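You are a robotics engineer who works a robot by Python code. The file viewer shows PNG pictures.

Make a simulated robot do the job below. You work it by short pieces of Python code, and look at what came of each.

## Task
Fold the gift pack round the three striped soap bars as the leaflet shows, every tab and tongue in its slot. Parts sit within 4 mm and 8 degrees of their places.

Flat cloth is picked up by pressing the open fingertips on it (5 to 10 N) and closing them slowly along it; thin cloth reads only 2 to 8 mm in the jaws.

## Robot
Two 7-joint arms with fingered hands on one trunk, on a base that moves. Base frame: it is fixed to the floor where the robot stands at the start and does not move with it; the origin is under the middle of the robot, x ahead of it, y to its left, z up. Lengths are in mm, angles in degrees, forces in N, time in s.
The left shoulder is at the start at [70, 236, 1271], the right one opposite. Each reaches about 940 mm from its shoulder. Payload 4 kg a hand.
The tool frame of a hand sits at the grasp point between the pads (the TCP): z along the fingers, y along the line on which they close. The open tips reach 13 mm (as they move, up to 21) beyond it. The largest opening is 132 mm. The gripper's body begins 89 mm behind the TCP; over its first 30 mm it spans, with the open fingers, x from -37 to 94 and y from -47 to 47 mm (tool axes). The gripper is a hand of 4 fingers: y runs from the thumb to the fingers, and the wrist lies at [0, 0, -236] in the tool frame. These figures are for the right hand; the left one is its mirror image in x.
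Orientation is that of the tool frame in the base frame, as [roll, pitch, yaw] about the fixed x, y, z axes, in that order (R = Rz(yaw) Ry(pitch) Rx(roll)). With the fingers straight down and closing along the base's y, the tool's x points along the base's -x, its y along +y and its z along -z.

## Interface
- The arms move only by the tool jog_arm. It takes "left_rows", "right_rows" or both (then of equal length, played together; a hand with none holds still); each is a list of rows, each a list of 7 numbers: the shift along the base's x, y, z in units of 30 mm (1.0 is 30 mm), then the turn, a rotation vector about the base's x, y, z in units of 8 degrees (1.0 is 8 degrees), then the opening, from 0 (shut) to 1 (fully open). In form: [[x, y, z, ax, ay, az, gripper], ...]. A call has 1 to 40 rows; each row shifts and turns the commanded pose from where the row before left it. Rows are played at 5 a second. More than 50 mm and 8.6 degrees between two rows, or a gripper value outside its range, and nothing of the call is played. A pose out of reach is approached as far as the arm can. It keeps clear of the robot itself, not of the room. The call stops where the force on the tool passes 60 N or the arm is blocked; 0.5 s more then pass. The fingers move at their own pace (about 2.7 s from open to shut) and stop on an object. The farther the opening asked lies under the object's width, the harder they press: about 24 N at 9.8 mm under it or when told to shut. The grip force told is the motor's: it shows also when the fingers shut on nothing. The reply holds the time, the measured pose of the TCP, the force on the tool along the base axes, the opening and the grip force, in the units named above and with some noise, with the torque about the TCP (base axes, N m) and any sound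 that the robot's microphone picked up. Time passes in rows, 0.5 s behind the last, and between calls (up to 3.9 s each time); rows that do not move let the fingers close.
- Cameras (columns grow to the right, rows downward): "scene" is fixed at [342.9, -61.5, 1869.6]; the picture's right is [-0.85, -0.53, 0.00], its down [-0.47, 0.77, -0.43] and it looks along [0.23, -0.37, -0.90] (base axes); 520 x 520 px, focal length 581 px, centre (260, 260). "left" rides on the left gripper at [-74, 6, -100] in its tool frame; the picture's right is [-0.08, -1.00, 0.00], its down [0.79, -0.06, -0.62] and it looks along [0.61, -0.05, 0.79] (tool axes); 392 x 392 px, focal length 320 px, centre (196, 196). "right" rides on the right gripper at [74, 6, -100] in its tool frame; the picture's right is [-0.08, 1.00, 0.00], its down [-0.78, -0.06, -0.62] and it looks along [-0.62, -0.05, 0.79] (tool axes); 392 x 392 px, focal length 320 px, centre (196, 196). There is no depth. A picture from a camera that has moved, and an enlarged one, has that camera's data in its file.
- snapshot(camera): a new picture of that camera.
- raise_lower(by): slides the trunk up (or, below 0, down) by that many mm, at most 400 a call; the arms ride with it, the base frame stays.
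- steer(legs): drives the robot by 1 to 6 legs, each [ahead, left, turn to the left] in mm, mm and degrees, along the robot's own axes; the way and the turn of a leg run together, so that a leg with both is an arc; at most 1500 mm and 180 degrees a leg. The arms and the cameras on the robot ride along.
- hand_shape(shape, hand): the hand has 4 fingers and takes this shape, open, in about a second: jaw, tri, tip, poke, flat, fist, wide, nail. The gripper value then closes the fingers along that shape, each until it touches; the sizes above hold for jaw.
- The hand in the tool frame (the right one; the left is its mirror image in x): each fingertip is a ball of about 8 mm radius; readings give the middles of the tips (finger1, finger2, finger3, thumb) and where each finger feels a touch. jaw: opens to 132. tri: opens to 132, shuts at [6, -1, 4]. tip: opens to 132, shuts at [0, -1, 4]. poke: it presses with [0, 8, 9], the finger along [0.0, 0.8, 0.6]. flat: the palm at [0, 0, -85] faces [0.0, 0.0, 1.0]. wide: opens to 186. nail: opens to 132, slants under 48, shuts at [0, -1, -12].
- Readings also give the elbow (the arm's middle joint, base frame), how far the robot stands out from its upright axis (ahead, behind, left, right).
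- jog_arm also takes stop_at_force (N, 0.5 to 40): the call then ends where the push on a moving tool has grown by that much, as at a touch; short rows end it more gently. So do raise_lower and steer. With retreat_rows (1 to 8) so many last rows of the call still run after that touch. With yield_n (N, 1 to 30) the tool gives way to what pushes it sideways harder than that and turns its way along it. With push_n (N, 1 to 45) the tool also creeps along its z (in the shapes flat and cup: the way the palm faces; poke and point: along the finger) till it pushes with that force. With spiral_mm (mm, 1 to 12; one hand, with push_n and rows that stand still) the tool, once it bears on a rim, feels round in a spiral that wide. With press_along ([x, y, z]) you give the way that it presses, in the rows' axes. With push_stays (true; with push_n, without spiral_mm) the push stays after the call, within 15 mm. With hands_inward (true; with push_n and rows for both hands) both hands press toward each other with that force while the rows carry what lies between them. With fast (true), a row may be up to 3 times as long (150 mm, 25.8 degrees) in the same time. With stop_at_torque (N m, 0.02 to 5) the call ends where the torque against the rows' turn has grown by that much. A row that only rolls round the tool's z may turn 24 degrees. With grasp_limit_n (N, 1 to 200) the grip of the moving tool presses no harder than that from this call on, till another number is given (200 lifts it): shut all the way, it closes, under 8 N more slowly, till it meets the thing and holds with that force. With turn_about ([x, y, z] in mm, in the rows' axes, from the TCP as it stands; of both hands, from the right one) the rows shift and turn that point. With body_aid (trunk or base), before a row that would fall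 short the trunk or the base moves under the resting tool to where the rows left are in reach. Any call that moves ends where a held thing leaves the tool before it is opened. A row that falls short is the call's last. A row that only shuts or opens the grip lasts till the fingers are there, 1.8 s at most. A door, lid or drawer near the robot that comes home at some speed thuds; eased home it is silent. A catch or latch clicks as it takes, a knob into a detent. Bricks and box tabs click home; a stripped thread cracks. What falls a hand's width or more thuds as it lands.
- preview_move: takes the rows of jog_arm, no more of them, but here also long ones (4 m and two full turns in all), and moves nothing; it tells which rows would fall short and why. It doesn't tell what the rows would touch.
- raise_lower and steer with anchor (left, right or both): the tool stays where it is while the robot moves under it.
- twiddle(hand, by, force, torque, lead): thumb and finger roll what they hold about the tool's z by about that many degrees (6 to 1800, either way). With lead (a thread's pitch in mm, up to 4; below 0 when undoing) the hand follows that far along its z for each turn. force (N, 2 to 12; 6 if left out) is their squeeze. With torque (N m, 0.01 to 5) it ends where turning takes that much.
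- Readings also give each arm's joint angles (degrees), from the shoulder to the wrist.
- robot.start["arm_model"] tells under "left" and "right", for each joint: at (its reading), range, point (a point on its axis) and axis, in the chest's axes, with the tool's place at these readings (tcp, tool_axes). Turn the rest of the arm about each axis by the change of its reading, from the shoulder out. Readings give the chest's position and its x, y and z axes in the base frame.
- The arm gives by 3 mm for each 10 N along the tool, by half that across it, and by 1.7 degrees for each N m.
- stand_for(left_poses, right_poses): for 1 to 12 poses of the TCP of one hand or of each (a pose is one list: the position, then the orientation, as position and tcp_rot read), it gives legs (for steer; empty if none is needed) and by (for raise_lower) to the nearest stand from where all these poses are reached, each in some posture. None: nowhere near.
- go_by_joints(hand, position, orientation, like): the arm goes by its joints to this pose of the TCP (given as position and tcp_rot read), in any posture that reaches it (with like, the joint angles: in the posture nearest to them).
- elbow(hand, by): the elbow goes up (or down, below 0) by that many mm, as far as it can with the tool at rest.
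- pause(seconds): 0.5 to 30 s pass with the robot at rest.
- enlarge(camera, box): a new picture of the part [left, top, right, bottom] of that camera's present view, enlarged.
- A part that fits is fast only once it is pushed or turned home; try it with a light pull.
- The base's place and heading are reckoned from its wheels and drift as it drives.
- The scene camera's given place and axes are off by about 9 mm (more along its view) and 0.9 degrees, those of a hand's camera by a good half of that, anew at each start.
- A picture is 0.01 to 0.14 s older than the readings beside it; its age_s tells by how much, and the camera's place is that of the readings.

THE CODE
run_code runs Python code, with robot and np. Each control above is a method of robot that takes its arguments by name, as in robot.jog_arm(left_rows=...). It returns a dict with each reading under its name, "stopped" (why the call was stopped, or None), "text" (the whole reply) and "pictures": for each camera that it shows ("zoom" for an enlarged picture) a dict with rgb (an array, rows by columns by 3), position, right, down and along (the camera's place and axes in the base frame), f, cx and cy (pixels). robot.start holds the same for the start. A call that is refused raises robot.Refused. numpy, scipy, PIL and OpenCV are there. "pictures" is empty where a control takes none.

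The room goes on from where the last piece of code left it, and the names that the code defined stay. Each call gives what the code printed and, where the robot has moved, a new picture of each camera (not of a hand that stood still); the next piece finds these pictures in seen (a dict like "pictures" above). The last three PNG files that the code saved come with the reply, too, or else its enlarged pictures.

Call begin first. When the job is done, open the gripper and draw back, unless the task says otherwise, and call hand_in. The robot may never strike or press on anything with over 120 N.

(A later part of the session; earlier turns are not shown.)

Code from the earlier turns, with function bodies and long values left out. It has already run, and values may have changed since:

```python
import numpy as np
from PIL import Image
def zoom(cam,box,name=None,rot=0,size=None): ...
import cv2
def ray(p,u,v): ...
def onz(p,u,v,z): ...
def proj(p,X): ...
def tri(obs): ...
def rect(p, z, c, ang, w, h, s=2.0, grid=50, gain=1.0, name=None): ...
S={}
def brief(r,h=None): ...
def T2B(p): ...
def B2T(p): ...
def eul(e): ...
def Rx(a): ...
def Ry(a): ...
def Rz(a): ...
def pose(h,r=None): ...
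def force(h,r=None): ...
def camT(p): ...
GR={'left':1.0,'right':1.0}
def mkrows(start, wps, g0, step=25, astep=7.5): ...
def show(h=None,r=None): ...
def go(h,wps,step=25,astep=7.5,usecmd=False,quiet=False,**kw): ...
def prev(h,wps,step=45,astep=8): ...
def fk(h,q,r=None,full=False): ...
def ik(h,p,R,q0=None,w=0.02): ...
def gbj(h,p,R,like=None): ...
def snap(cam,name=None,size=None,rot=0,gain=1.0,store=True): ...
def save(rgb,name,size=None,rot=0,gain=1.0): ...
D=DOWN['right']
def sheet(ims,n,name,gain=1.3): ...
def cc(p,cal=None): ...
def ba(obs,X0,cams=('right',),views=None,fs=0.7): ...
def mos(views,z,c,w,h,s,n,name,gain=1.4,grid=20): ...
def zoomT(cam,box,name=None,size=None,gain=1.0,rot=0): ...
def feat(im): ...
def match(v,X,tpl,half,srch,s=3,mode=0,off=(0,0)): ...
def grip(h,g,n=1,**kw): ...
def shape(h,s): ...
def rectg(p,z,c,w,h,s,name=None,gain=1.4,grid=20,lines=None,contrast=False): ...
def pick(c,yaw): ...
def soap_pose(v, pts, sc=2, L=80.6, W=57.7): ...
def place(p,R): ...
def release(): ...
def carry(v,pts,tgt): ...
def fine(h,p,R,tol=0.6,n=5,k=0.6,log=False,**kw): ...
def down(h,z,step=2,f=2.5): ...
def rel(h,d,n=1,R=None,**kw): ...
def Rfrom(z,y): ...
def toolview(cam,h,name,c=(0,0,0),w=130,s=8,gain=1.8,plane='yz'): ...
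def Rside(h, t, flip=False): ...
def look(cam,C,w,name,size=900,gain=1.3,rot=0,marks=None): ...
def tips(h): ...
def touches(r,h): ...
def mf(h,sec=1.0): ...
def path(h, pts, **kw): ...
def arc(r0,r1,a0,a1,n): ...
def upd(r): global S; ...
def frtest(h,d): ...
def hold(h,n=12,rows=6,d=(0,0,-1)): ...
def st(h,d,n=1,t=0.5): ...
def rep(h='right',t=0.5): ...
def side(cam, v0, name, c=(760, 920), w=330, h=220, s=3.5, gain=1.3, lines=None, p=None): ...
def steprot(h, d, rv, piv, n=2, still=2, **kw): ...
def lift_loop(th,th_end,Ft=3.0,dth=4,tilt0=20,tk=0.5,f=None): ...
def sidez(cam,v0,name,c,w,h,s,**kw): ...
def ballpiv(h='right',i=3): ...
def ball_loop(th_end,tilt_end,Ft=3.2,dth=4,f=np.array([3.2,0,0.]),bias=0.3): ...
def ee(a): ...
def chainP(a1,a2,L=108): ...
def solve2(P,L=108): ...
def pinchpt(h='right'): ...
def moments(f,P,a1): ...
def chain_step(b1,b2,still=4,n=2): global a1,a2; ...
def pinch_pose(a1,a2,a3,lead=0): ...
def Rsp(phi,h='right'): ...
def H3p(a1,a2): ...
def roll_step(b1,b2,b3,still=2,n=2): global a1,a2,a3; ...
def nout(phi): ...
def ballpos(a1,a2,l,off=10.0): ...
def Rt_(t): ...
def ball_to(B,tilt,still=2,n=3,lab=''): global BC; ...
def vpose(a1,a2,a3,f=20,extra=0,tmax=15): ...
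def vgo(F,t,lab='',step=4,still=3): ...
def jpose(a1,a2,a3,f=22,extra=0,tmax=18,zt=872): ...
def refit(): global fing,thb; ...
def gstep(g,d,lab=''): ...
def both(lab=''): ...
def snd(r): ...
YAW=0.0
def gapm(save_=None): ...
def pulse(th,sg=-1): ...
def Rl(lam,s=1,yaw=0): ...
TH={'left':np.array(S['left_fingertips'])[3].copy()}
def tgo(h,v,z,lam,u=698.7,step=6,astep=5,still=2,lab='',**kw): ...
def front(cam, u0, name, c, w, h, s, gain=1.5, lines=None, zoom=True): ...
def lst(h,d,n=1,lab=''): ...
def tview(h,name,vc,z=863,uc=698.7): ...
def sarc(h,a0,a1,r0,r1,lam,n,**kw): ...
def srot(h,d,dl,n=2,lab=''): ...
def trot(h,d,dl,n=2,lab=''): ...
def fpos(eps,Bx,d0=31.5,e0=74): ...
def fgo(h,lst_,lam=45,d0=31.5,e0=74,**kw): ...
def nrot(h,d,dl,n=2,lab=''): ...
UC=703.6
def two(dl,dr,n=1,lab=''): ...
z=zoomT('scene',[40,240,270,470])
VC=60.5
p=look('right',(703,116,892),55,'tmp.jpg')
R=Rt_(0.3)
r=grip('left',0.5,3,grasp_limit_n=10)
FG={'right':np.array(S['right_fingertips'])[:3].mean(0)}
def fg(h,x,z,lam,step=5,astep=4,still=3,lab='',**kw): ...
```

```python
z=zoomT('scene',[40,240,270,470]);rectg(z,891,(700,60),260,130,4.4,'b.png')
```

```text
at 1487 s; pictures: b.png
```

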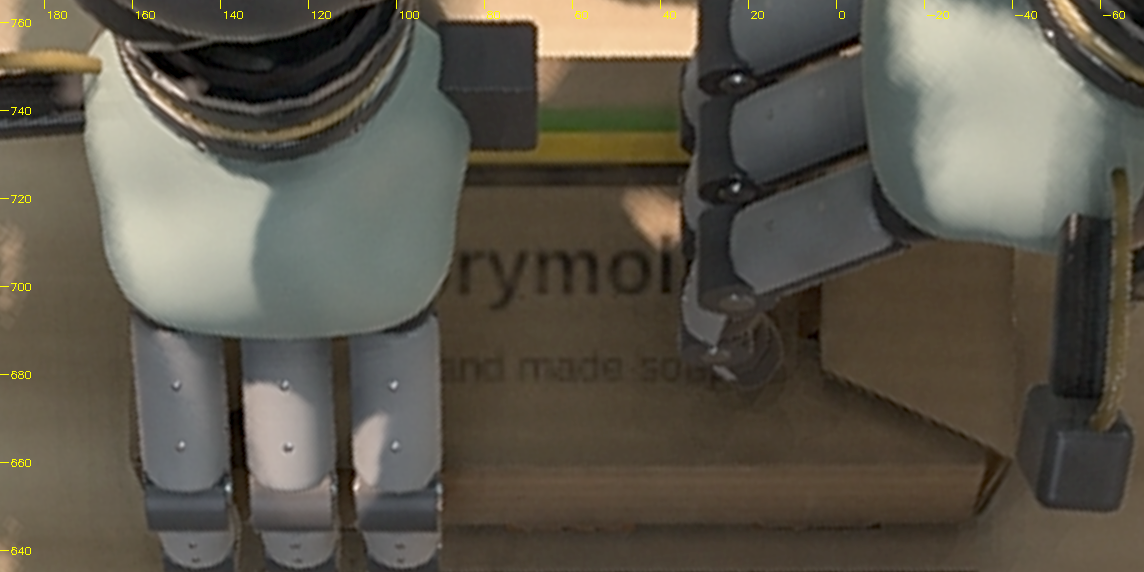

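```python
print(pose('right'),tips('right'),GR,UC,VC,YAW,TH,FG)
```

```text
(array([703.21888682, -19.03279343, 901.2       ]), array([[-1.00000000e+00,  1.79929119e-16,  2.82264817e-17],
       [ 2.10666625e-16,  9.79575250e-01,  2.01077921e-01],
       [ 6.93889390e-18,  2.01077921e-01, -9.79575250e-01]])) [[679.91888682  22.17281555 904.86029889]
 [703.31888682  20.93958331 904.40298254]
 [726.61888682  22.17539699 904.35040347]
 [703.11888682 -61.50559999 888.29609736]] {'left': 0.5, 'right': 0.5} 703.6 60.5 0.0 {'left': array([  0.5, -21.9,   3.1]), 'right': array([  0.1, -44.2,   4.1])} {'right': array([-0.06666667, 40.63333333,  4.93333333])}
at 1487 s; pictures: none, as the robot has not moved
```

```python
f=fg('right',53,901.5,12)
for x,z in [(51,901.5),(49.5,901.5),(48,901.8),(46.8,902.6)]:
    f=fg('right',x,z,12)
    if np.linalg.norm(f)>5: break
```

```text
fing [np.float64(52.4), np.float64(900.0)] thumb [np.float64(-31.2), np.float64(882.7)] F [0.1 0.1 0.5] [[55.2, 891.3], None, None, None]   
 fing [np.float64(52.1), np.float64(902.5)] thumb [np.float64(-31.6), np.float64(885.3)] F [ 0.   0.4 -0.2] []   
 fing [np.float64(50.7), np.float64(901.0)] thumb [np.float64(-32.9), np.float64(883.7)] F [-0.  -0.2 -0. ] []   
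 fing [np.float64(47.8), np.float64(901.8)] thumb [np.float64(-35.8), np.float64(884.5)] F [-0.5  0.   0.2] []   
 fing [np.float64(48.3), np.float64(904.6)] thumb [np.float64(-35.6), np.float64(888.4)] F [-0.1  0.  -0.1] []
at 1492 s; pictures: scene, right
```

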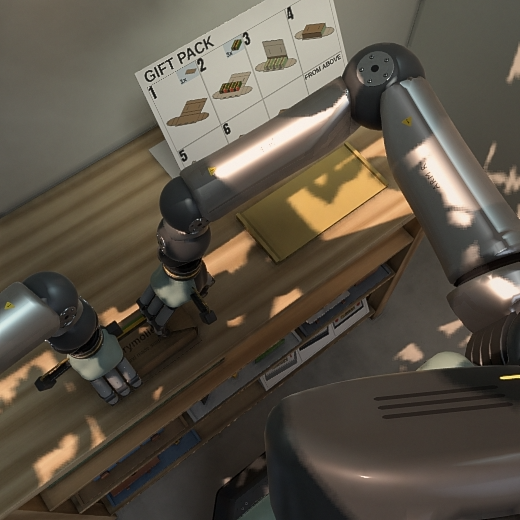

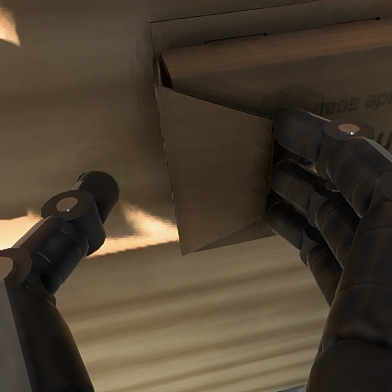

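```python
def fst(h,dx,dz,n=1,lab='',du=0):
    s=1 if h=='left' else -1
    r=rel(h,(du,-s*dx,dz),n);s1=snd(r);r=upd(robot.pause(seconds=0.6));t=tips(h)
    X=lambda p:[round(float(96.3-s*(p[1]-VC)),1),round(float(p[2]),1)]
    f=B2T(r[h+'_mean force'])
    print(lab,'fing',X(t[1]),'thumb',X(t[3]),'F',f.round(1),[None if a is None else X(a) for a in touches(r,h) or []],s1+snd(r) or '');return f
f=fst('right',0.5,-2.5)
f=fst('right',0,-1)
f=fst('right',-1.5,0)
```

```text
fing [47.2, 900.7] thumb [-36.7, 884.5] F [-0.1  0.2  0.5] [None, [40.4, 895.1], None, None] 
 fing [47.2, 900.6] thumb [-36.7, 884.5] F [-0.2 -0.4 -0.5] [] 
 fing [47.4, 900.4] thumb [-37.5, 884.6] F [0.7 1.5 2. ] [[48.5, 892.6], [41.9, 895.6], [47.3, 893.8], None]
at 1495 s; pictures: scene, right
```

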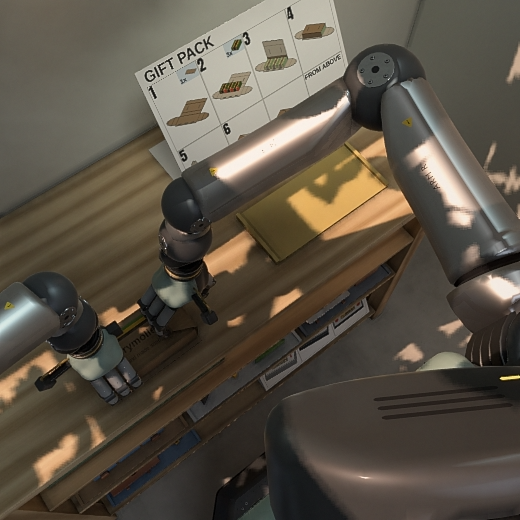

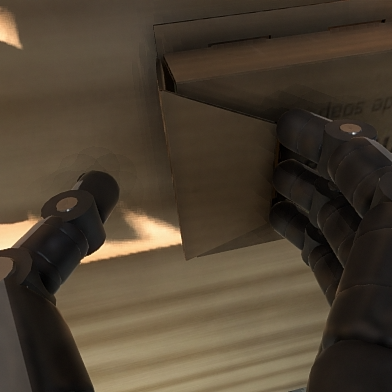

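```python
for i in range(4):
    f=fst('right',-1.5,0.4)
    if np.linalg.norm(f)>5: break
```

```text
fing [46.7, 899.6] thumb [-38.3, 883.9] F [0.6 3.2 0.5] [[40.0, 896.5], [41.4, 895.5], [39.6, 896.6], None] 
 fing [45.3, 899.7] thumb [-38.5, 884.2] F [0.5 3.5 0.3] [[39.3, 896.6], [41.9, 895.2], [39.3, 897.0], None] 
 fing [42.4, 900.9] thumb [-41.3, 884.9] F [0.2 4.9 0.9] [[37.2, 896.4], [38.4, 896.5], [37.3, 896.6], None] 
 fing [42.1, 901.8] thumb [-41.6, 885.8] F [-0.3  4.2  1. ] [[37.2, 898.6], [37.9, 896.5], [36.7, 898.6], None]
at 1500 s; pictures: scene
```

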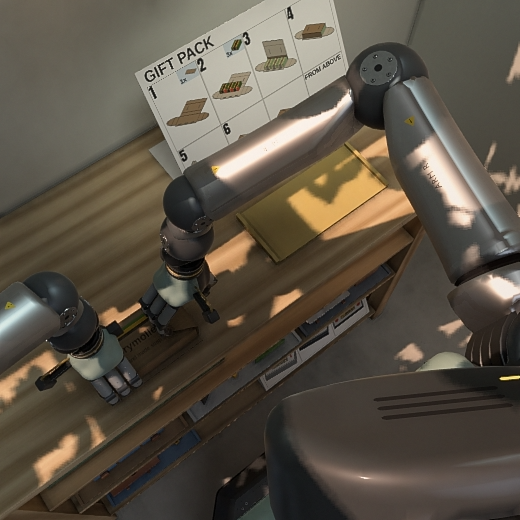

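```python
p=look('right',(690,VC-96.3+25,885),110,'a.png',size=900,gain=1.8)
z=zoomT('scene',[40,240,270,470]);rectg(z,891,(700,60),260,130,4.4,'b.png')
```

```text
at 1500 s; pictures: a.png, b.png
```

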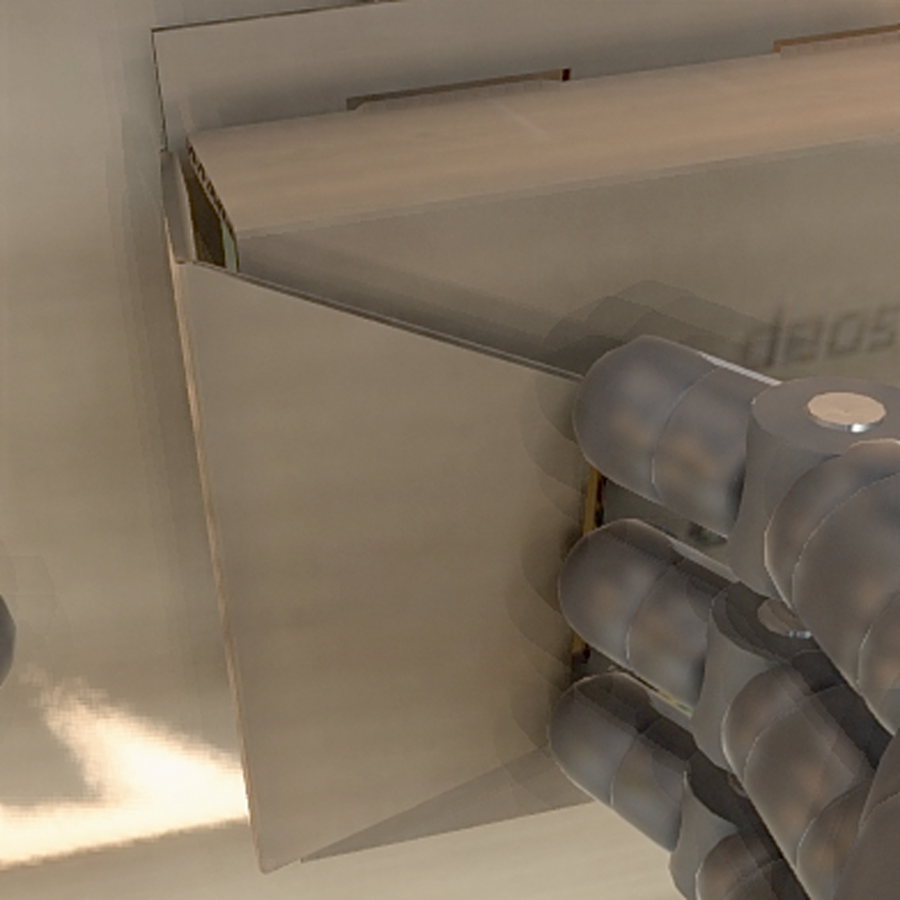

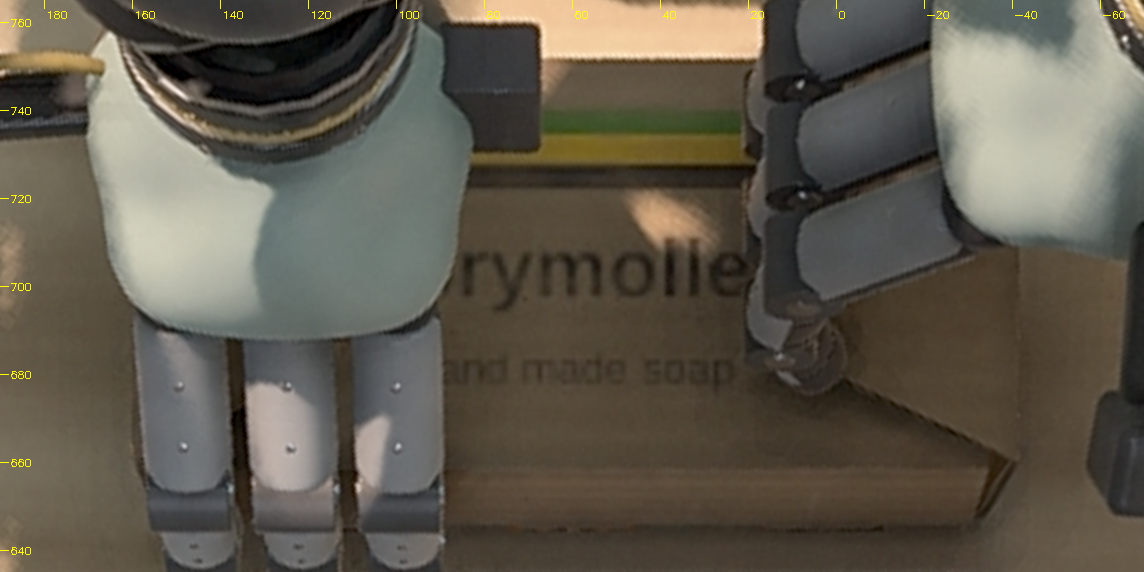

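```python
for i in range(3):
    f=fst('right',-1.2,0.8)
    if np.linalg.norm(f)>7 or np.linalg.norm(f)<1.5: break
p=look('right',(690,VC-96.3+25,885),110,'a.png',size=900,gain=1.8)
```

```text
fing [40.0, 903.8] thumb [-42.5, 887.2] F [0.2 3.2 2.8] [[37.9, 896.2], [39.1, 896.9], [38.5, 896.1], None] 
 fing [38.0, 903.1] thumb [-46.5, 886.7] F [0.2 1.9 3.1] [[36.6, 895.4], None, [37.4, 895.1], None] 
 fing [37.2, 904.8] thumb [-47.2, 888.6] F [0.2 1.3 2.3] [[37.0, 896.3], [36.5, 897.0], [37.0, 896.4], None]
at 1504 s; pictures: scene, right, a.png
```

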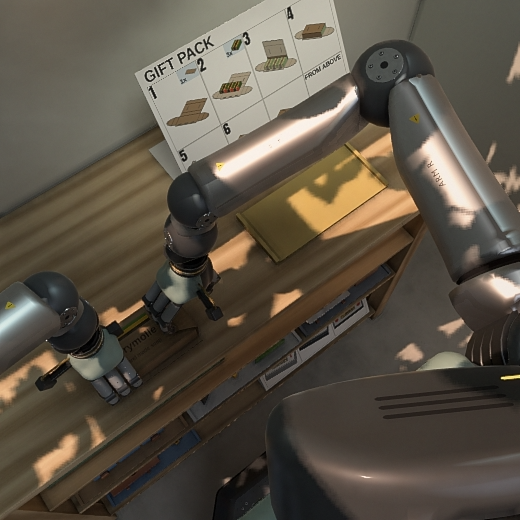

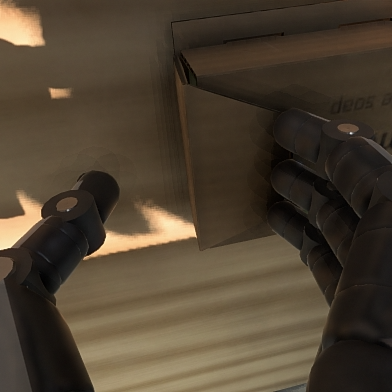

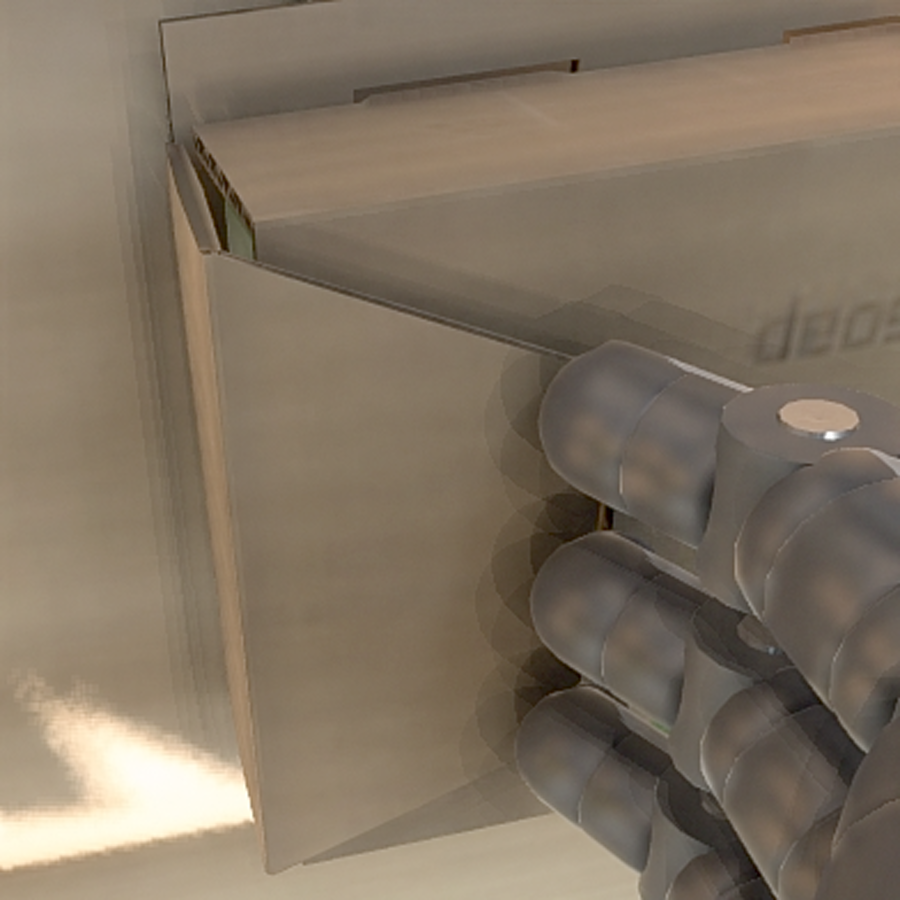

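```python
f=fst('right',0,8,n=2)
r=grip('right',0.42,1,grasp_limit_n=5);r=upd(robot.pause(seconds=1.5))
ft=np.array(S['right_fingertips']);print(ft)
TH['right']=ft[3];FG['right']=ft[:3].mean(0)
f=fg('right',55,910,9)
f=fg('right',54.5,902,9)
p=look('right',(690,VC-96.3+25,885),110,'a.png',size=900,gain=1.8)
```

```text
fing [38.8, 912.4] thumb [-45.7, 896.4] F [-0.  -0.1  0.3] [] 
[[ 23.3  35.9   4.9]
 [ -0.4  36.2   4.9]
 [-23.3  36.1   4.8]
 [  0.4 -37.7   4.4]]
 fing [np.float64(52.9), np.float64(908.8)] thumb [np.float64(-20.0), np.float64(897.1)] F [ 0.1  0.3 -0.2] []   
 fing [np.float64(54.1), np.float64(902.3)] thumb [np.float64(-19.0), np.float64(891.6)] F [ 0.2  0.1 -0.2] []
at 1510 s; pictures: scene, right, a.png
```

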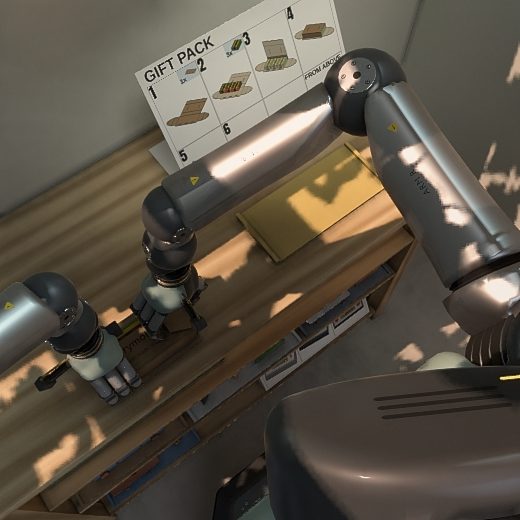

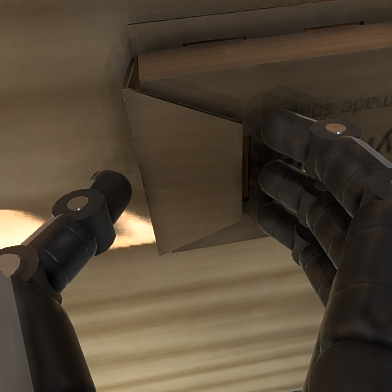

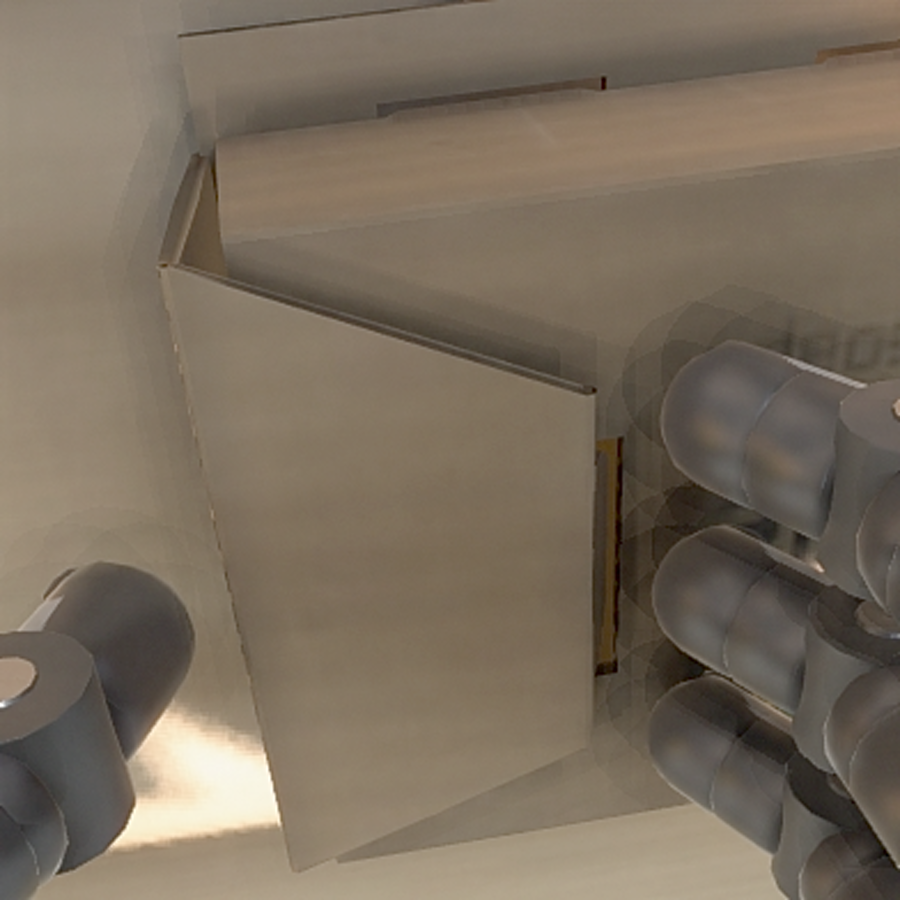

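```python
f=fst('right',0.3,-2.5)
r=grip('right',0.2,2,grasp_limit_n=5);print(snd(r))
f=fst('right',0,0)
print(S['right_opening'] if 'right_opening' in S else [k for k in S if 'right' in k])
p=look('right',(690,VC-96.3+25,885),110,'a.png',size=900,gain=1.8)
```

```text
fing [54.6, 901.7] thumb [-18.5, 890.9] F [ 0.5 -0.1  0.9] [[56.3, 891.4], [55.7, 891.9], None, None] 
[]
 fing [46.8, 899.7] thumb [-8.1, 892.5] F [-0.4  0.3  3.4] [[46.9, 891.8], [42.0, 893.4], [45.9, 892.4], [-0.6, 892.1]] 
['right_position', 'right_tcp_rot', 'right_force', 'right_moment', 'right_finger_gap', 'right_gripper_force', 'right_shape', 'right_fingertips', 'right_joint angles', 'right_elbow', "right joints allow a turn about the tool's z of", 'right hand out of reach, approached as far as the arm can', 'stopped in row 11 (right hand)', 'stopped in row 6 (right hand)', 'stopped in row 1 (right hand)', 'stopped in row 5 (right hand)', 'stopped in row 14 (right hand)', 'stopped in row 9 (right hand)', 'stopped in row 13 (right hand)', 'stopped in row 18 (right hand)', 'stopped in row 7 (right hand)', 'stopped in row 3 (right hand)', 'stopped in row 2 (right hand)', 'right_mean force', 'right_touch']
at 1514 s; pictures: scene, right, a.png
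```

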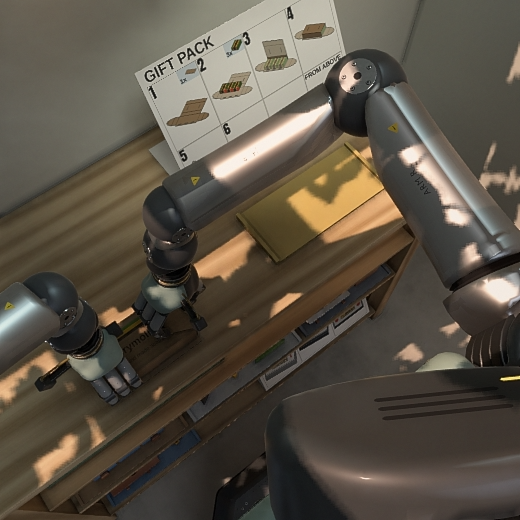

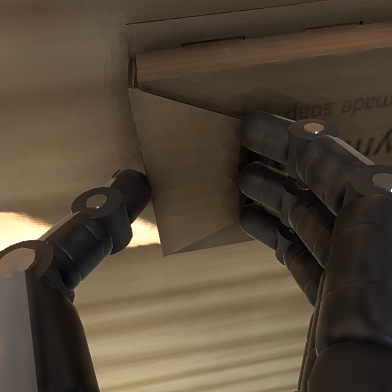

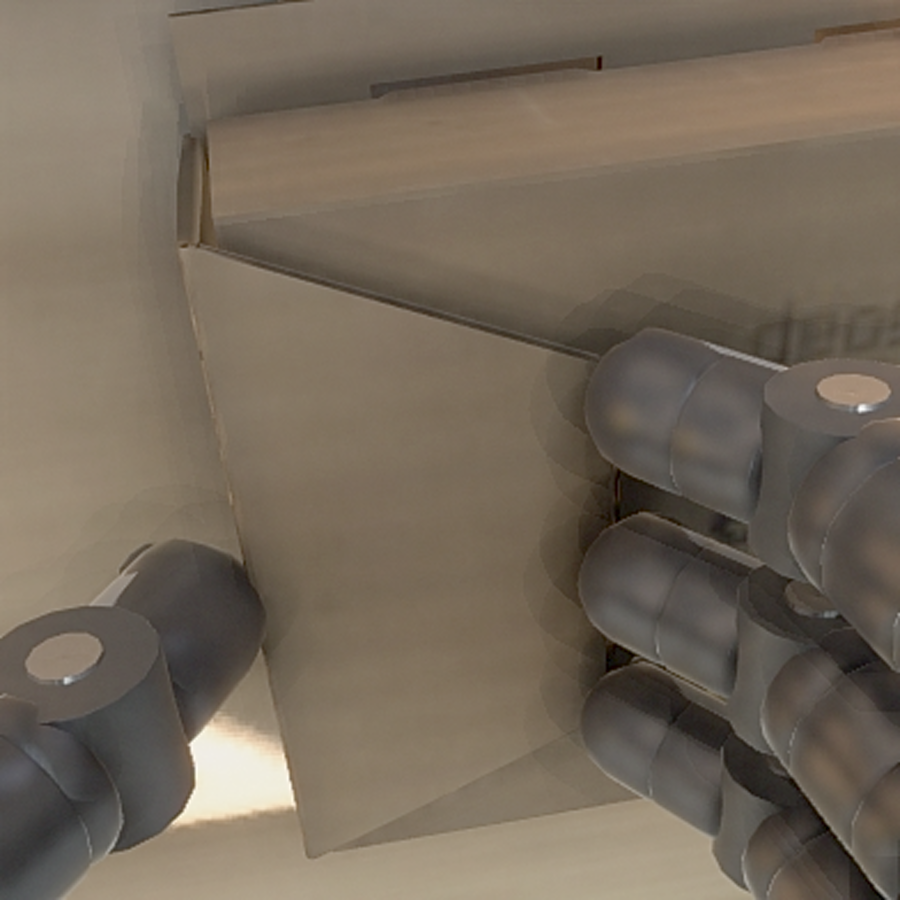

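```python
def mom(h):
    r=upd(robot.pause(seconds=0.6));return B2T(r[h+'_moment']).round(3),B2T(r[h+'_mean force']).round(1),r[h+'_finger_gap'],r[h+'_gripper_force']
print(mom('right'))
r=grip('right',0.37,2);print(snd(r))
f=fst('right',-1.7,0.3)
print(tips('right').round(1),mom('right'))
p=look('right',(690,VC-96.3+25,885),110,'a.png',size=900,gain=1.8)
```

```text
(array([0.138, 0.029, 0.   ]), array([-1.2,  0.2,  3.6]), 38.9, 5.3)
[]
 fing [49.1, 900.4] thumb [-15.4, 891.6] F [0.  0.4 0.4] [None, None, [48.5, 891.4], None] 
[[682.1  14.  900.6]
 [704.2  13.3 900.4]
 [727.1  12.3 900.1]
 [704.3 -51.2 891.6]] (array([0.044, 0.026, 0.03 ]), array([ 0.2, -0. ,  0.3]), 48.5, 0.1)
at 1518 s; pictures: scene, right, a.png
```

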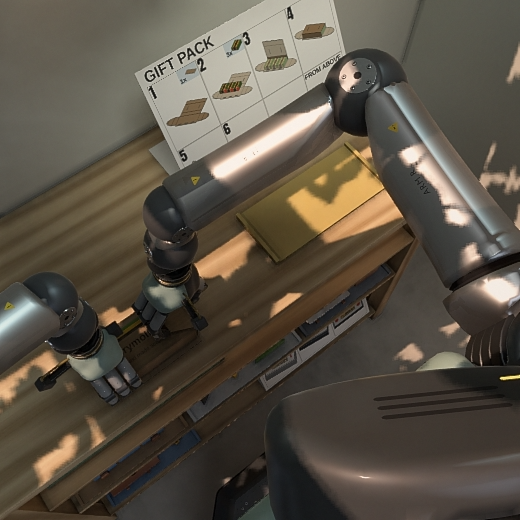

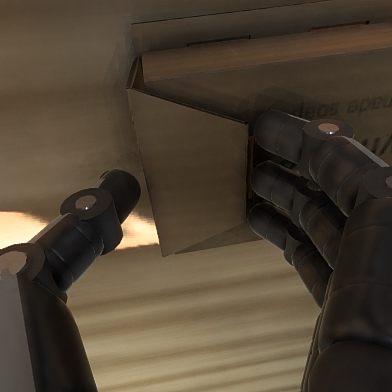

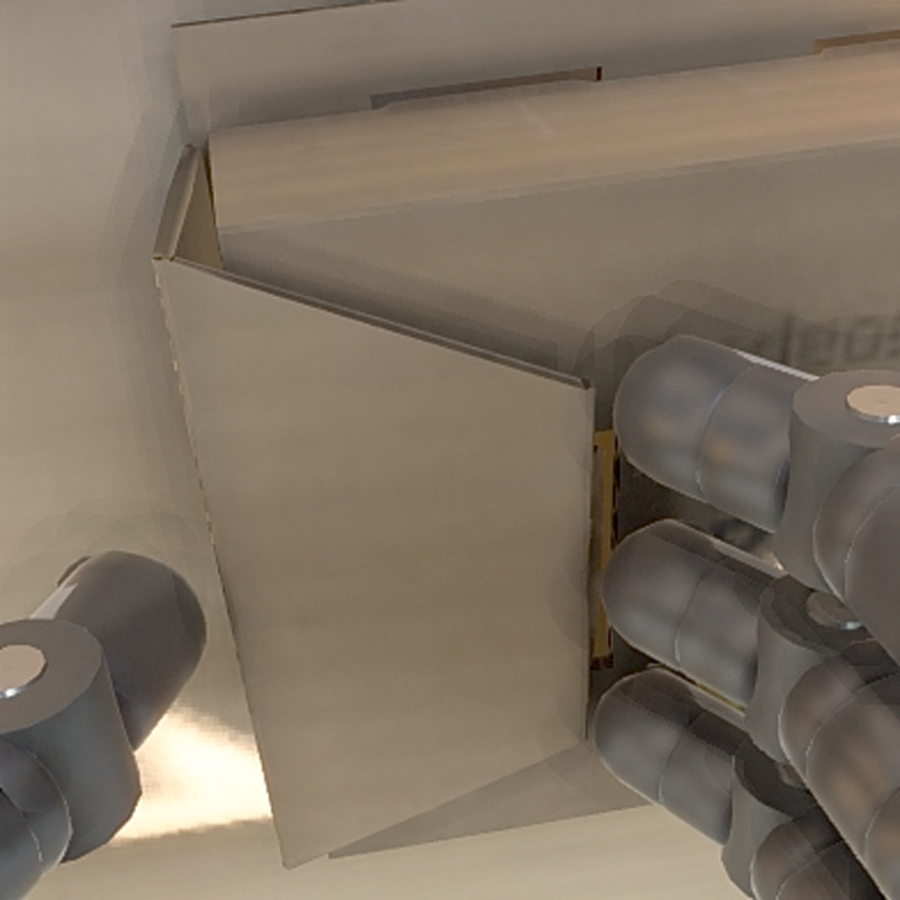

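```python
r=grip('right',0.2,2,grasp_limit_n=3);print(snd(r))
f=fst('right',0,0)
print(tips('right').round(1),mom('right'))
p=look('right',(690,VC-96.3+25,885),110,'a.png',size=900,gain=1.8)
```

```text
[]
 fing [45.1, 900.3] thumb [-10.8, 892.6] F [0.6 0.3 2.2] [[44.8, 893.0], [41.1, 895.3], [39.3, 898.0], [-4.0, 893.2]] 
[[681.3   9.7 899.8]
 [704.4   9.3 900.3]
 [726.8  10.1 900.3]
 [705.3 -46.6 892.6]] (array([ 0.056,  0.052, -0.01 ]), array([0.9, 0.2, 2.4]), 39.4, 3.0)
at 1521 s; pictures: scene, right, a.png
```

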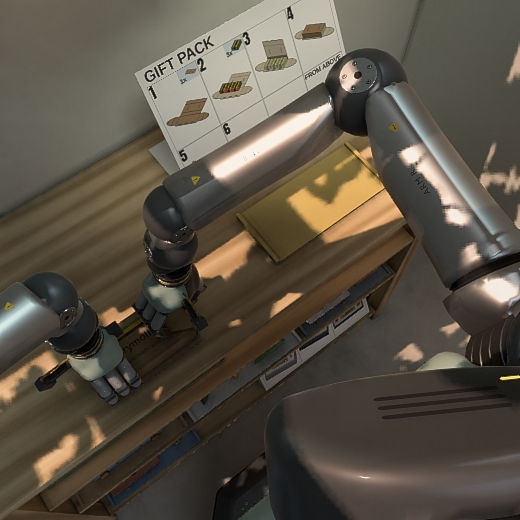

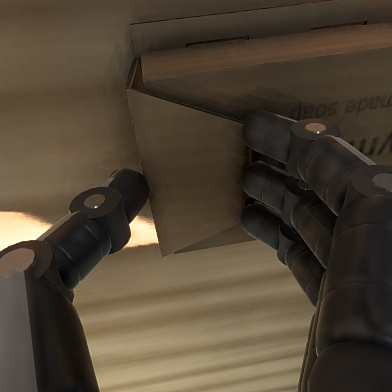

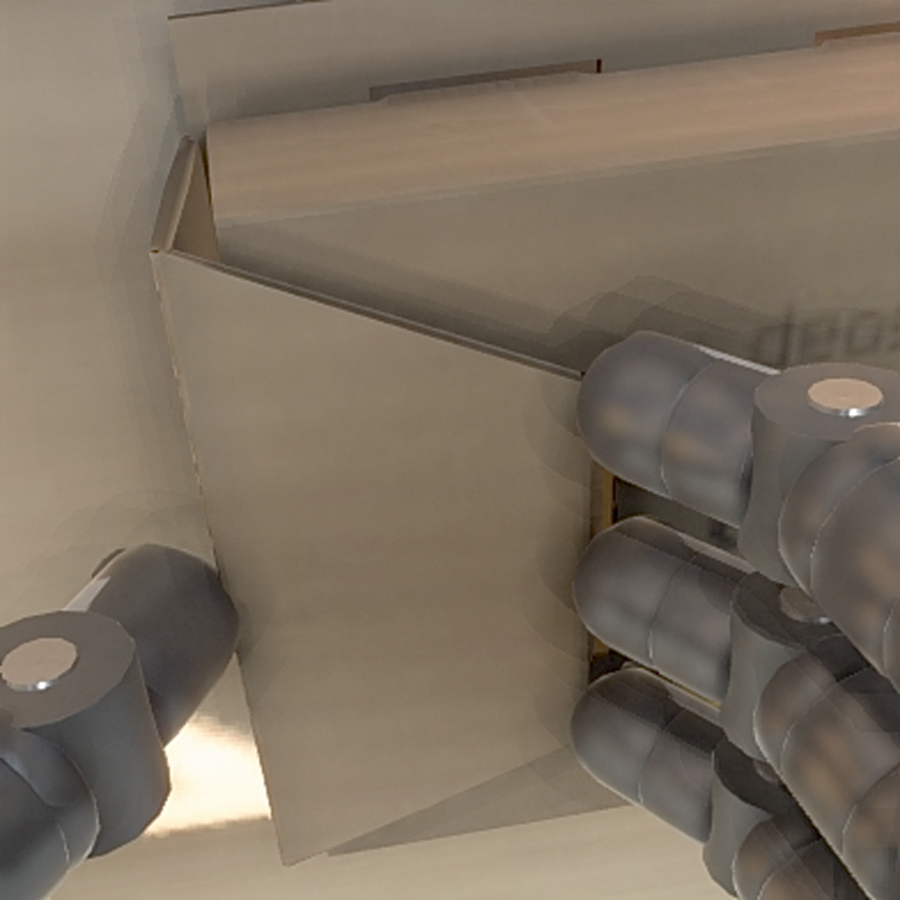

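```python
f=fst('right',0,0.5)
r=grip('right',0.2,1,grasp_limit_n=12);print(snd(r))
f=fst('right',0,0)
print(mom('right'))
for i in range(3):
    f=trot('right',(0,0,0),1.3,n=1)
    print(mom('right'))
    if f[2]<-4: break
p=look('right',(690,VC-96.3+25,885),110,'a.png',size=900,gain=1.8)
```

```text
fing [45.1, 900.3] thumb [-10.9, 892.6] F [0.9 0.4 2.2] [[44.4, 893.7], [41.9, 895.5], [39.7, 897.8], [-3.5, 892.7]] 
[]
 fing [44.7, 900.8] thumb [-9.8, 894.6] F [0.7 0.5 2.3] [[40.1, 896.4], [40.4, 895.9], [40.7, 896.0], [-2.3, 893.2]] 
(array([-0.006, -0.013,  0.   ]), array([0. , 0.4, 2.1]), 39.0, 4.9)
 thumb [704.5 -45.9 894.5] mid [703.9   8.4 901.7] F [-1.1  0.2  0.6] [[681.4, 3.6, 897.8], [704.0, 5.0, 897.0], [726.9, 4.5, 896.3], [704.6, -38.7, 893.0]] 
(array([ 0.019,  0.007, -0.03 ]), array([-0.7, -0.2,  0.4]), 38.9, 5.2)
 thumb [703.  -44.1 894.2] mid [704.5   6.2 901.9] F [-0.9 -1.1  1.9] [[681.0, 5.6, 894.4], [703.7, 5.7, 894.9], [726.8, 5.6, 894.8], [703.1, -36.9, 892.3]] 
(array([ 0.088, -0.096,  0.   ]), array([ 0.1, -1.5,  2.7]), 32.6, 11.8)
 thumb [705.  -45.  894.6] mid [706.5   5.1 902.9] F [ 1.3 -2.2  1.3] [[684.3, 6.5, 894.2], [705.4, 5.4, 894.7], [727.6, 6.2, 895.2], [705.8, -36.8, 894.0]] 
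(array([-0.026,  0.012,  0.03 ]), array([ 0.9, -1.3,  1.5]), 32.6, 11.8)
at 1529 s; pictures: scene, right, a.png
```

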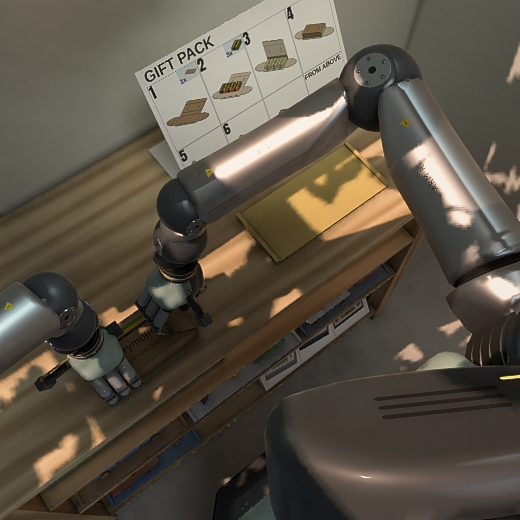

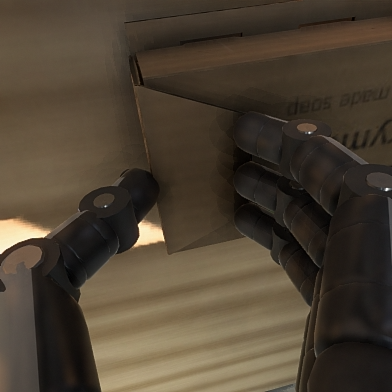

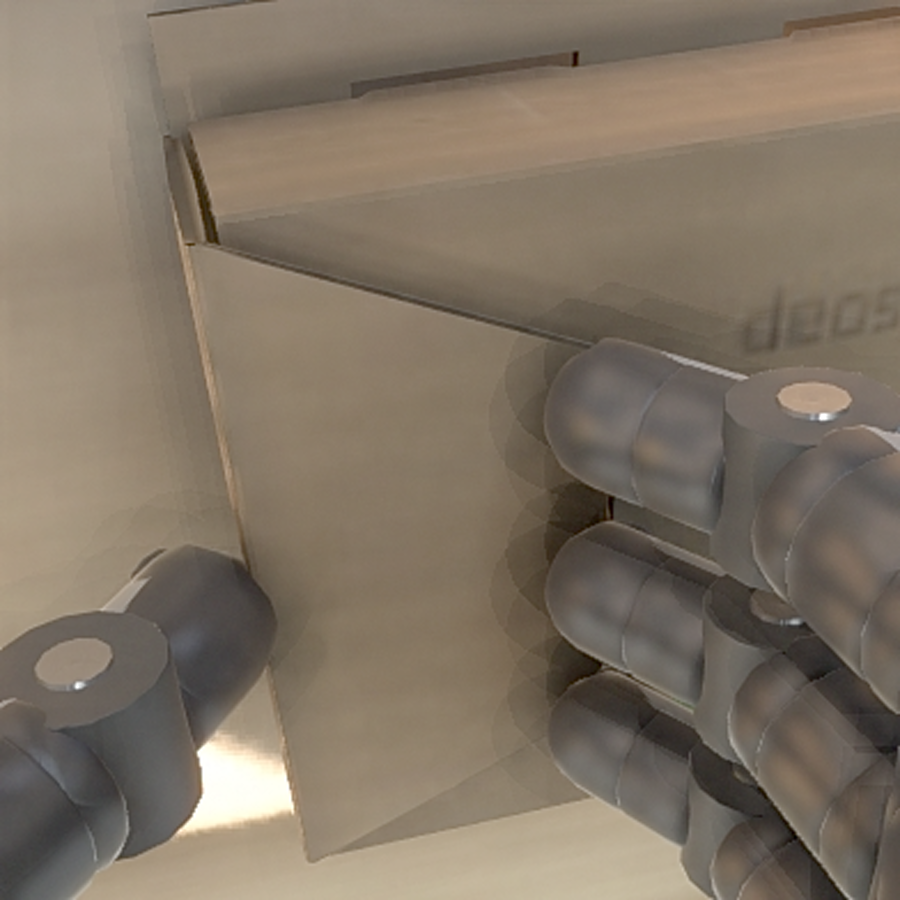

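```python
r=grip('right',0.5,2,grasp_limit_n=5)
f=fst('right',0,45,n=3)
print(Rt_(10).round(2)); print(D)
print(pose('left'),tips('left').round(1),S['right_joint angles'],S['right_elbow'])
print({k:v for k,v in S.items() if 'stand' in k or 'chest' in k})
```

```text
fing [56.0, 950.3] thumb [-26.9, 933.1] F [ 0.  0. -0.] [] 
[[-0.   -0.98 -0.17]
 [-1.    0.    0.  ]
 [ 0.    0.17 -0.98]]
[[-1.00000000e+00  1.22464680e-16  1.49975978e-32]
 [ 1.22464680e-16  1.00000000e+00  1.22464680e-16]
 [ 0.00000000e+00  1.22464680e-16 -1.00000000e+00]]
(array([701.7506612 , 121.54278878, 874.5       ]), array([[-0.00349065, -0.9999695 , -0.00698731],
       [-0.99999238,  0.00350275, -0.00172091],
       [ 0.00174533,  0.00698125, -0.99997411]])) [[651.6 145.4 869.8]
 [650.8 122.4 870.1]
 [651.6  98.5 870. ]
 [759.5 121.5 870.1]] [100.5, 22.1, -113.5, 104.8, -56.2, 5.9, 82.4] [458.0, -527.3, 1356.2]
{'stands out': [566.0, 288.0, 433.0, 411.0], 'chest position': [206.8, -73.6, 1306.5], 'chest axes': [[0.938, -0.3466, -0.0042], [0.3466, 0.938, -0.0003], [0.004, -0.0012, 1.0]]}
at 1533 s; pictures: scene, right
```

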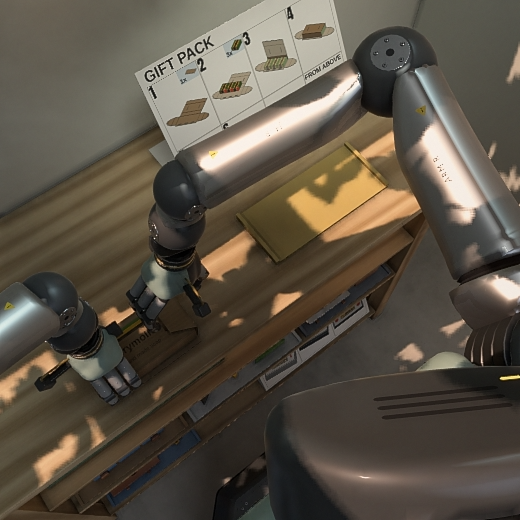

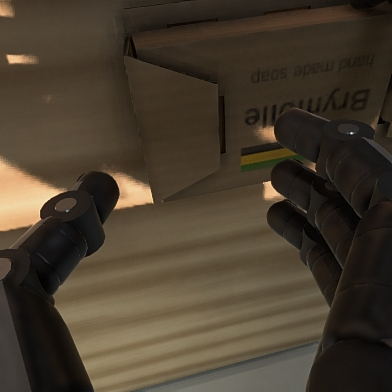

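```python
wps=[((660,-50,960),Rz(30)@D),((620,-40,955),Rz(60)@D),((600,-20,945),Rt_(-10))]
prev('right',wps)
```

```text
every row is in reach
right fingertips at the last pose, as now bent (base frame): [[512.0, -230.0, 934.0], [520.0, -209.0, 934.0], [528.0, -187.0, 934.0], [598.0, -237.0, 950.0]]
at 1533 s; pictures: scene
```

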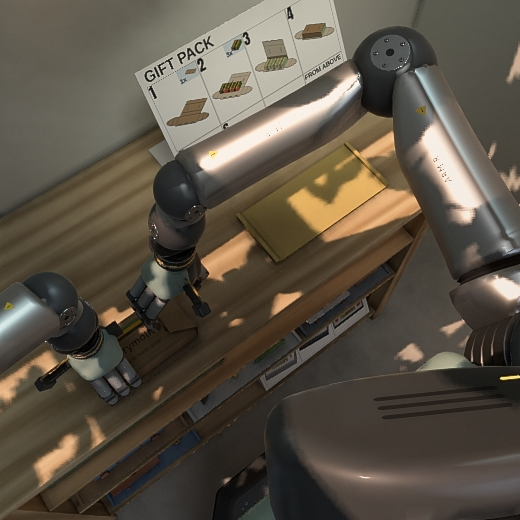

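```python
r=go('right',wps+[(None,None,None,2)],grasp_limit_n=200)
r=grip('right',1.0,1);r=upd(robot.pause(seconds=1.0))
print(S['right_fingertips'],tips('right').round(1))
p=look('right',tips('right')[3]+[0,0,5],70,'a.png',size=700,gain=1.8)
```

```text
t=1536.3 stopped=None
 right: p=[598.8 -17.5 945.7] z=[ 0.172 -0.005 -0.985] y=[-0.985 -0.003 -0.172] F=[-0.9  1.5 -0.2] gap=66.1 gf=0.0 q=[ 112    4 -121  125  -58   -7   26]
   ["right joints allow a turn about the tool's z of: [150.0, -200.0]"]
[[22.6, 73.6, 5.8], [-0.4, 73.6, 5.3], [-22.7, 74.2, 6.3], [0.4, -76.4, 4.3]] [[527.3 -40.  927.6]
 [527.2 -17.  927.9]
 [526.8   5.3 926.7]
 [674.8 -17.7 954.7]]
at 1539 s; pictures: scene, right, a.png
```

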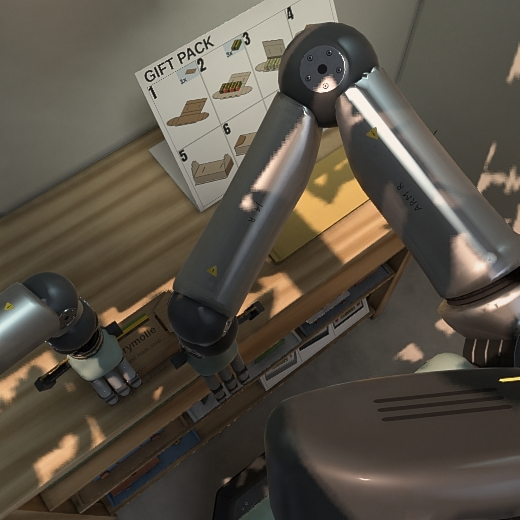

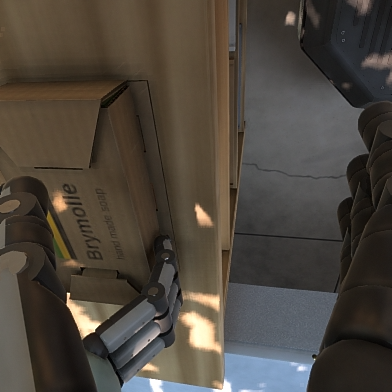

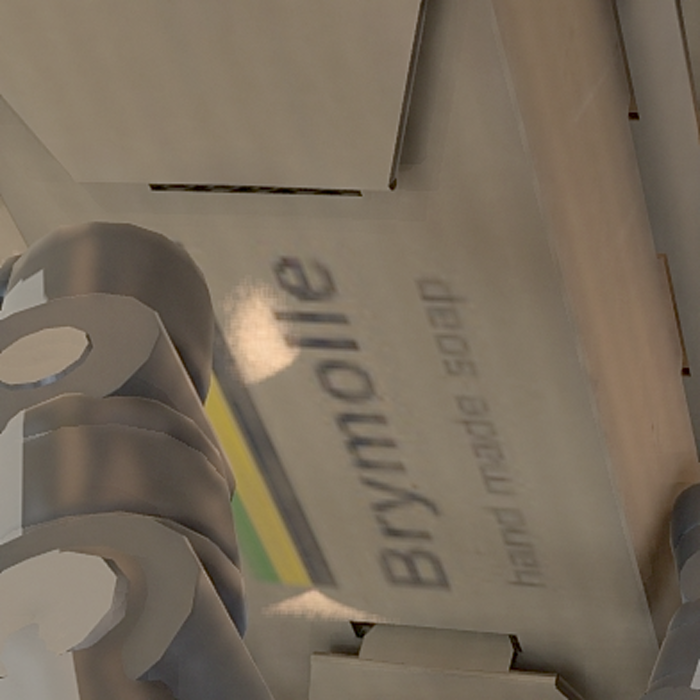

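```python
r=grip('right',0.82,1);r=upd(robot.pause(seconds=1.5))
print(S['right_fingertips'])
def toolview(h,x0,c,w,name,s=12,gain=1.8):
    P,R=pose(h);p=cc(snap(h,store=False))
    q=proj(p,[P+R@np.array([x0,c[0]+a*w/2,c[1]+b*w/2]) for a in(-1,1) for b in(-1,1)])
    n=p['rgb'].shape[0];lo=q.min(0);hi=q.max(0);hw=min(n/2,(hi-lo).max()/2);m=np.clip((lo+hi)/2,hw,n-hw)
    p=cc(zoomT(h,[m[0]-hw,m[1]-hw,m[0]+hw,m[1]+hw]));W=int(w*s)
    yy,zz=np.meshgrid(c[0]+(np.arange(W)-W/2)/s,c[1]+(np.arange(W)-W/2)/s)
    m=proj(p,P+np.stack([0*yy+x0,yy,zz],-1)@R.T).astype(np.float32)-.5
    im=cv2.remap(np.ascontiguousarray(p['rgb']),m[...,0],m[...,1],cv2.INTER_CUBIC);im=np.clip(255*(im/255.)**(1/gain),0,255).astype(np.uint8)
    for k in range(-200,200,10):
        x=int(W/2+(k-c[0])*s);y=int(W/2+(k-c[1])*s)
        if 0<=x<W: cv2.line(im,(x,0),(x,8),(255,255,0),1);cv2.putText(im,str(k),(x+2,18),0,0.35,(255,255,0))
        if 0<=y<W: cv2.line(im,(0,y),(8,y),(255,255,0),1);cv2.putText(im,str(k),(10,y+4),0,0.35,(255,255,0))
    t=np.array(S[h+'_fingertips'])[3];cv2.circle(im,(int(W/2+(t[1]-c[0])*s),int(W/2+(t[2]-c[1])*s)),3,(255,0,0),-1)
    Image.fromarray(im).save(name)
toolview('right',8,(-60,-10),70,'a.png')
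```

```text
[[23.1, 62.7, 5.3], [0.2, 62.2, 5.6], [-22.6, 62.9, 6.1], [0.5, -64.4, 4.0]]
at 1542 s; pictures: scene, right, a.png
```

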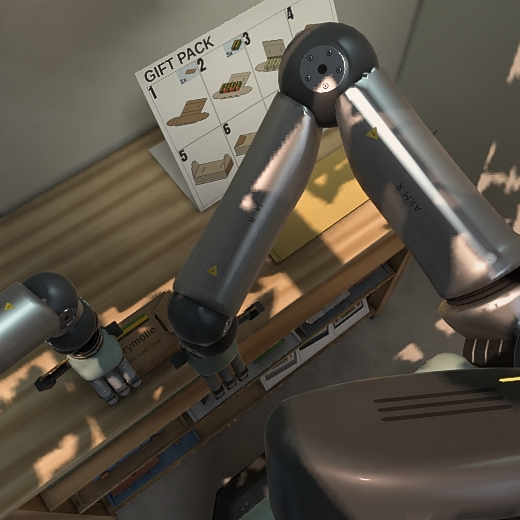

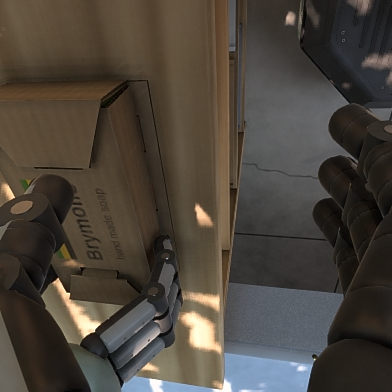

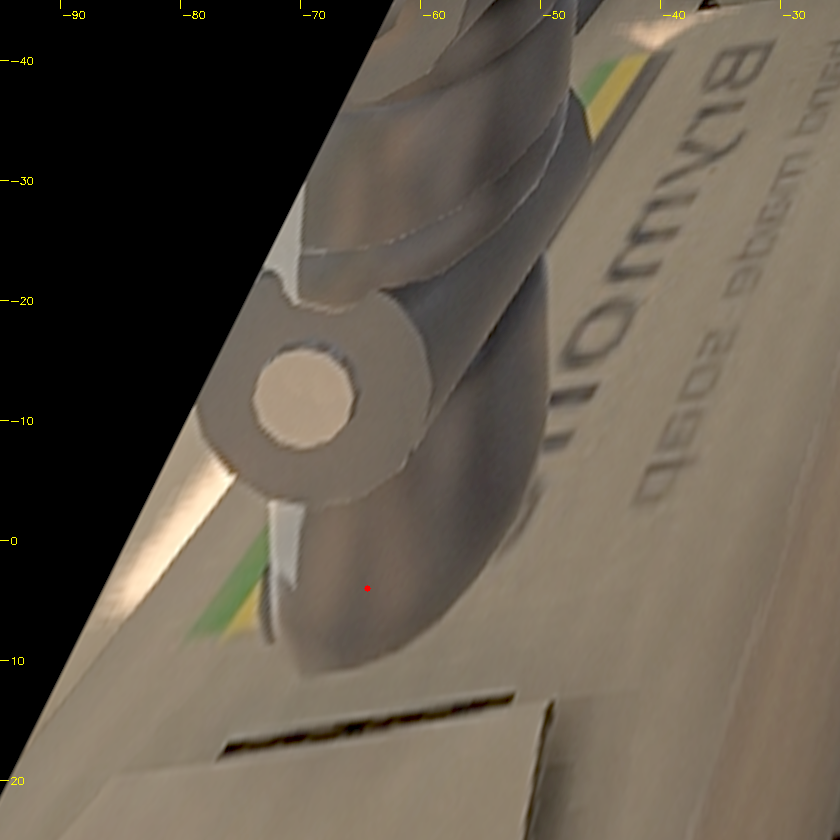

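```python
TH['right']=np.array(S['right_fingertips'])[3]
def tput(h,P,R,step=10,astep=5,still=3,lab='',**kw):
    r=go(h,[(np.array(P,float)-R@TH[h],R),(None,None,None,still)],step=step,astep=astep,quiet=True,**kw)
    f=B2T(r.get(h+'_mean force',r[h+'_force']));t=tips(h)
    print(lab,'thumb',t[3].round(1),'mid',t[1].round(1),'F',f.round(1),touches(r,h),r['stopped'] or '','REACH' if 'reach' in r['text'] else '',snd(r) or '');return f
f=tput('right',(662,-2,935),Rt_(-22))
f=tput('right',(662,-2,912),Rt_(-22))
f=tput('right',(662,-2,903),Rt_(-22),step=4)
p=look('right',tips('right')[3]+[8,0,-3],60,'a.png',size=800,gain=1.8)
```

```text
thumb [663.7  -1.7 935.1] mid [546.7  -1.  886.6] F [ 0.   0.1 -0. ] None   
 thumb [660.7  -2.8 910.8] mid [544.1  -2.9 861.5] F [ 0.1  0.2 -0.4] None   
 thumb [661.6  -2.4 902.6] mid [545.   -2.4 853.3] F [ 0.2  0.1 -0.3] None
at 1546 s; pictures: scene, right, a.png
```

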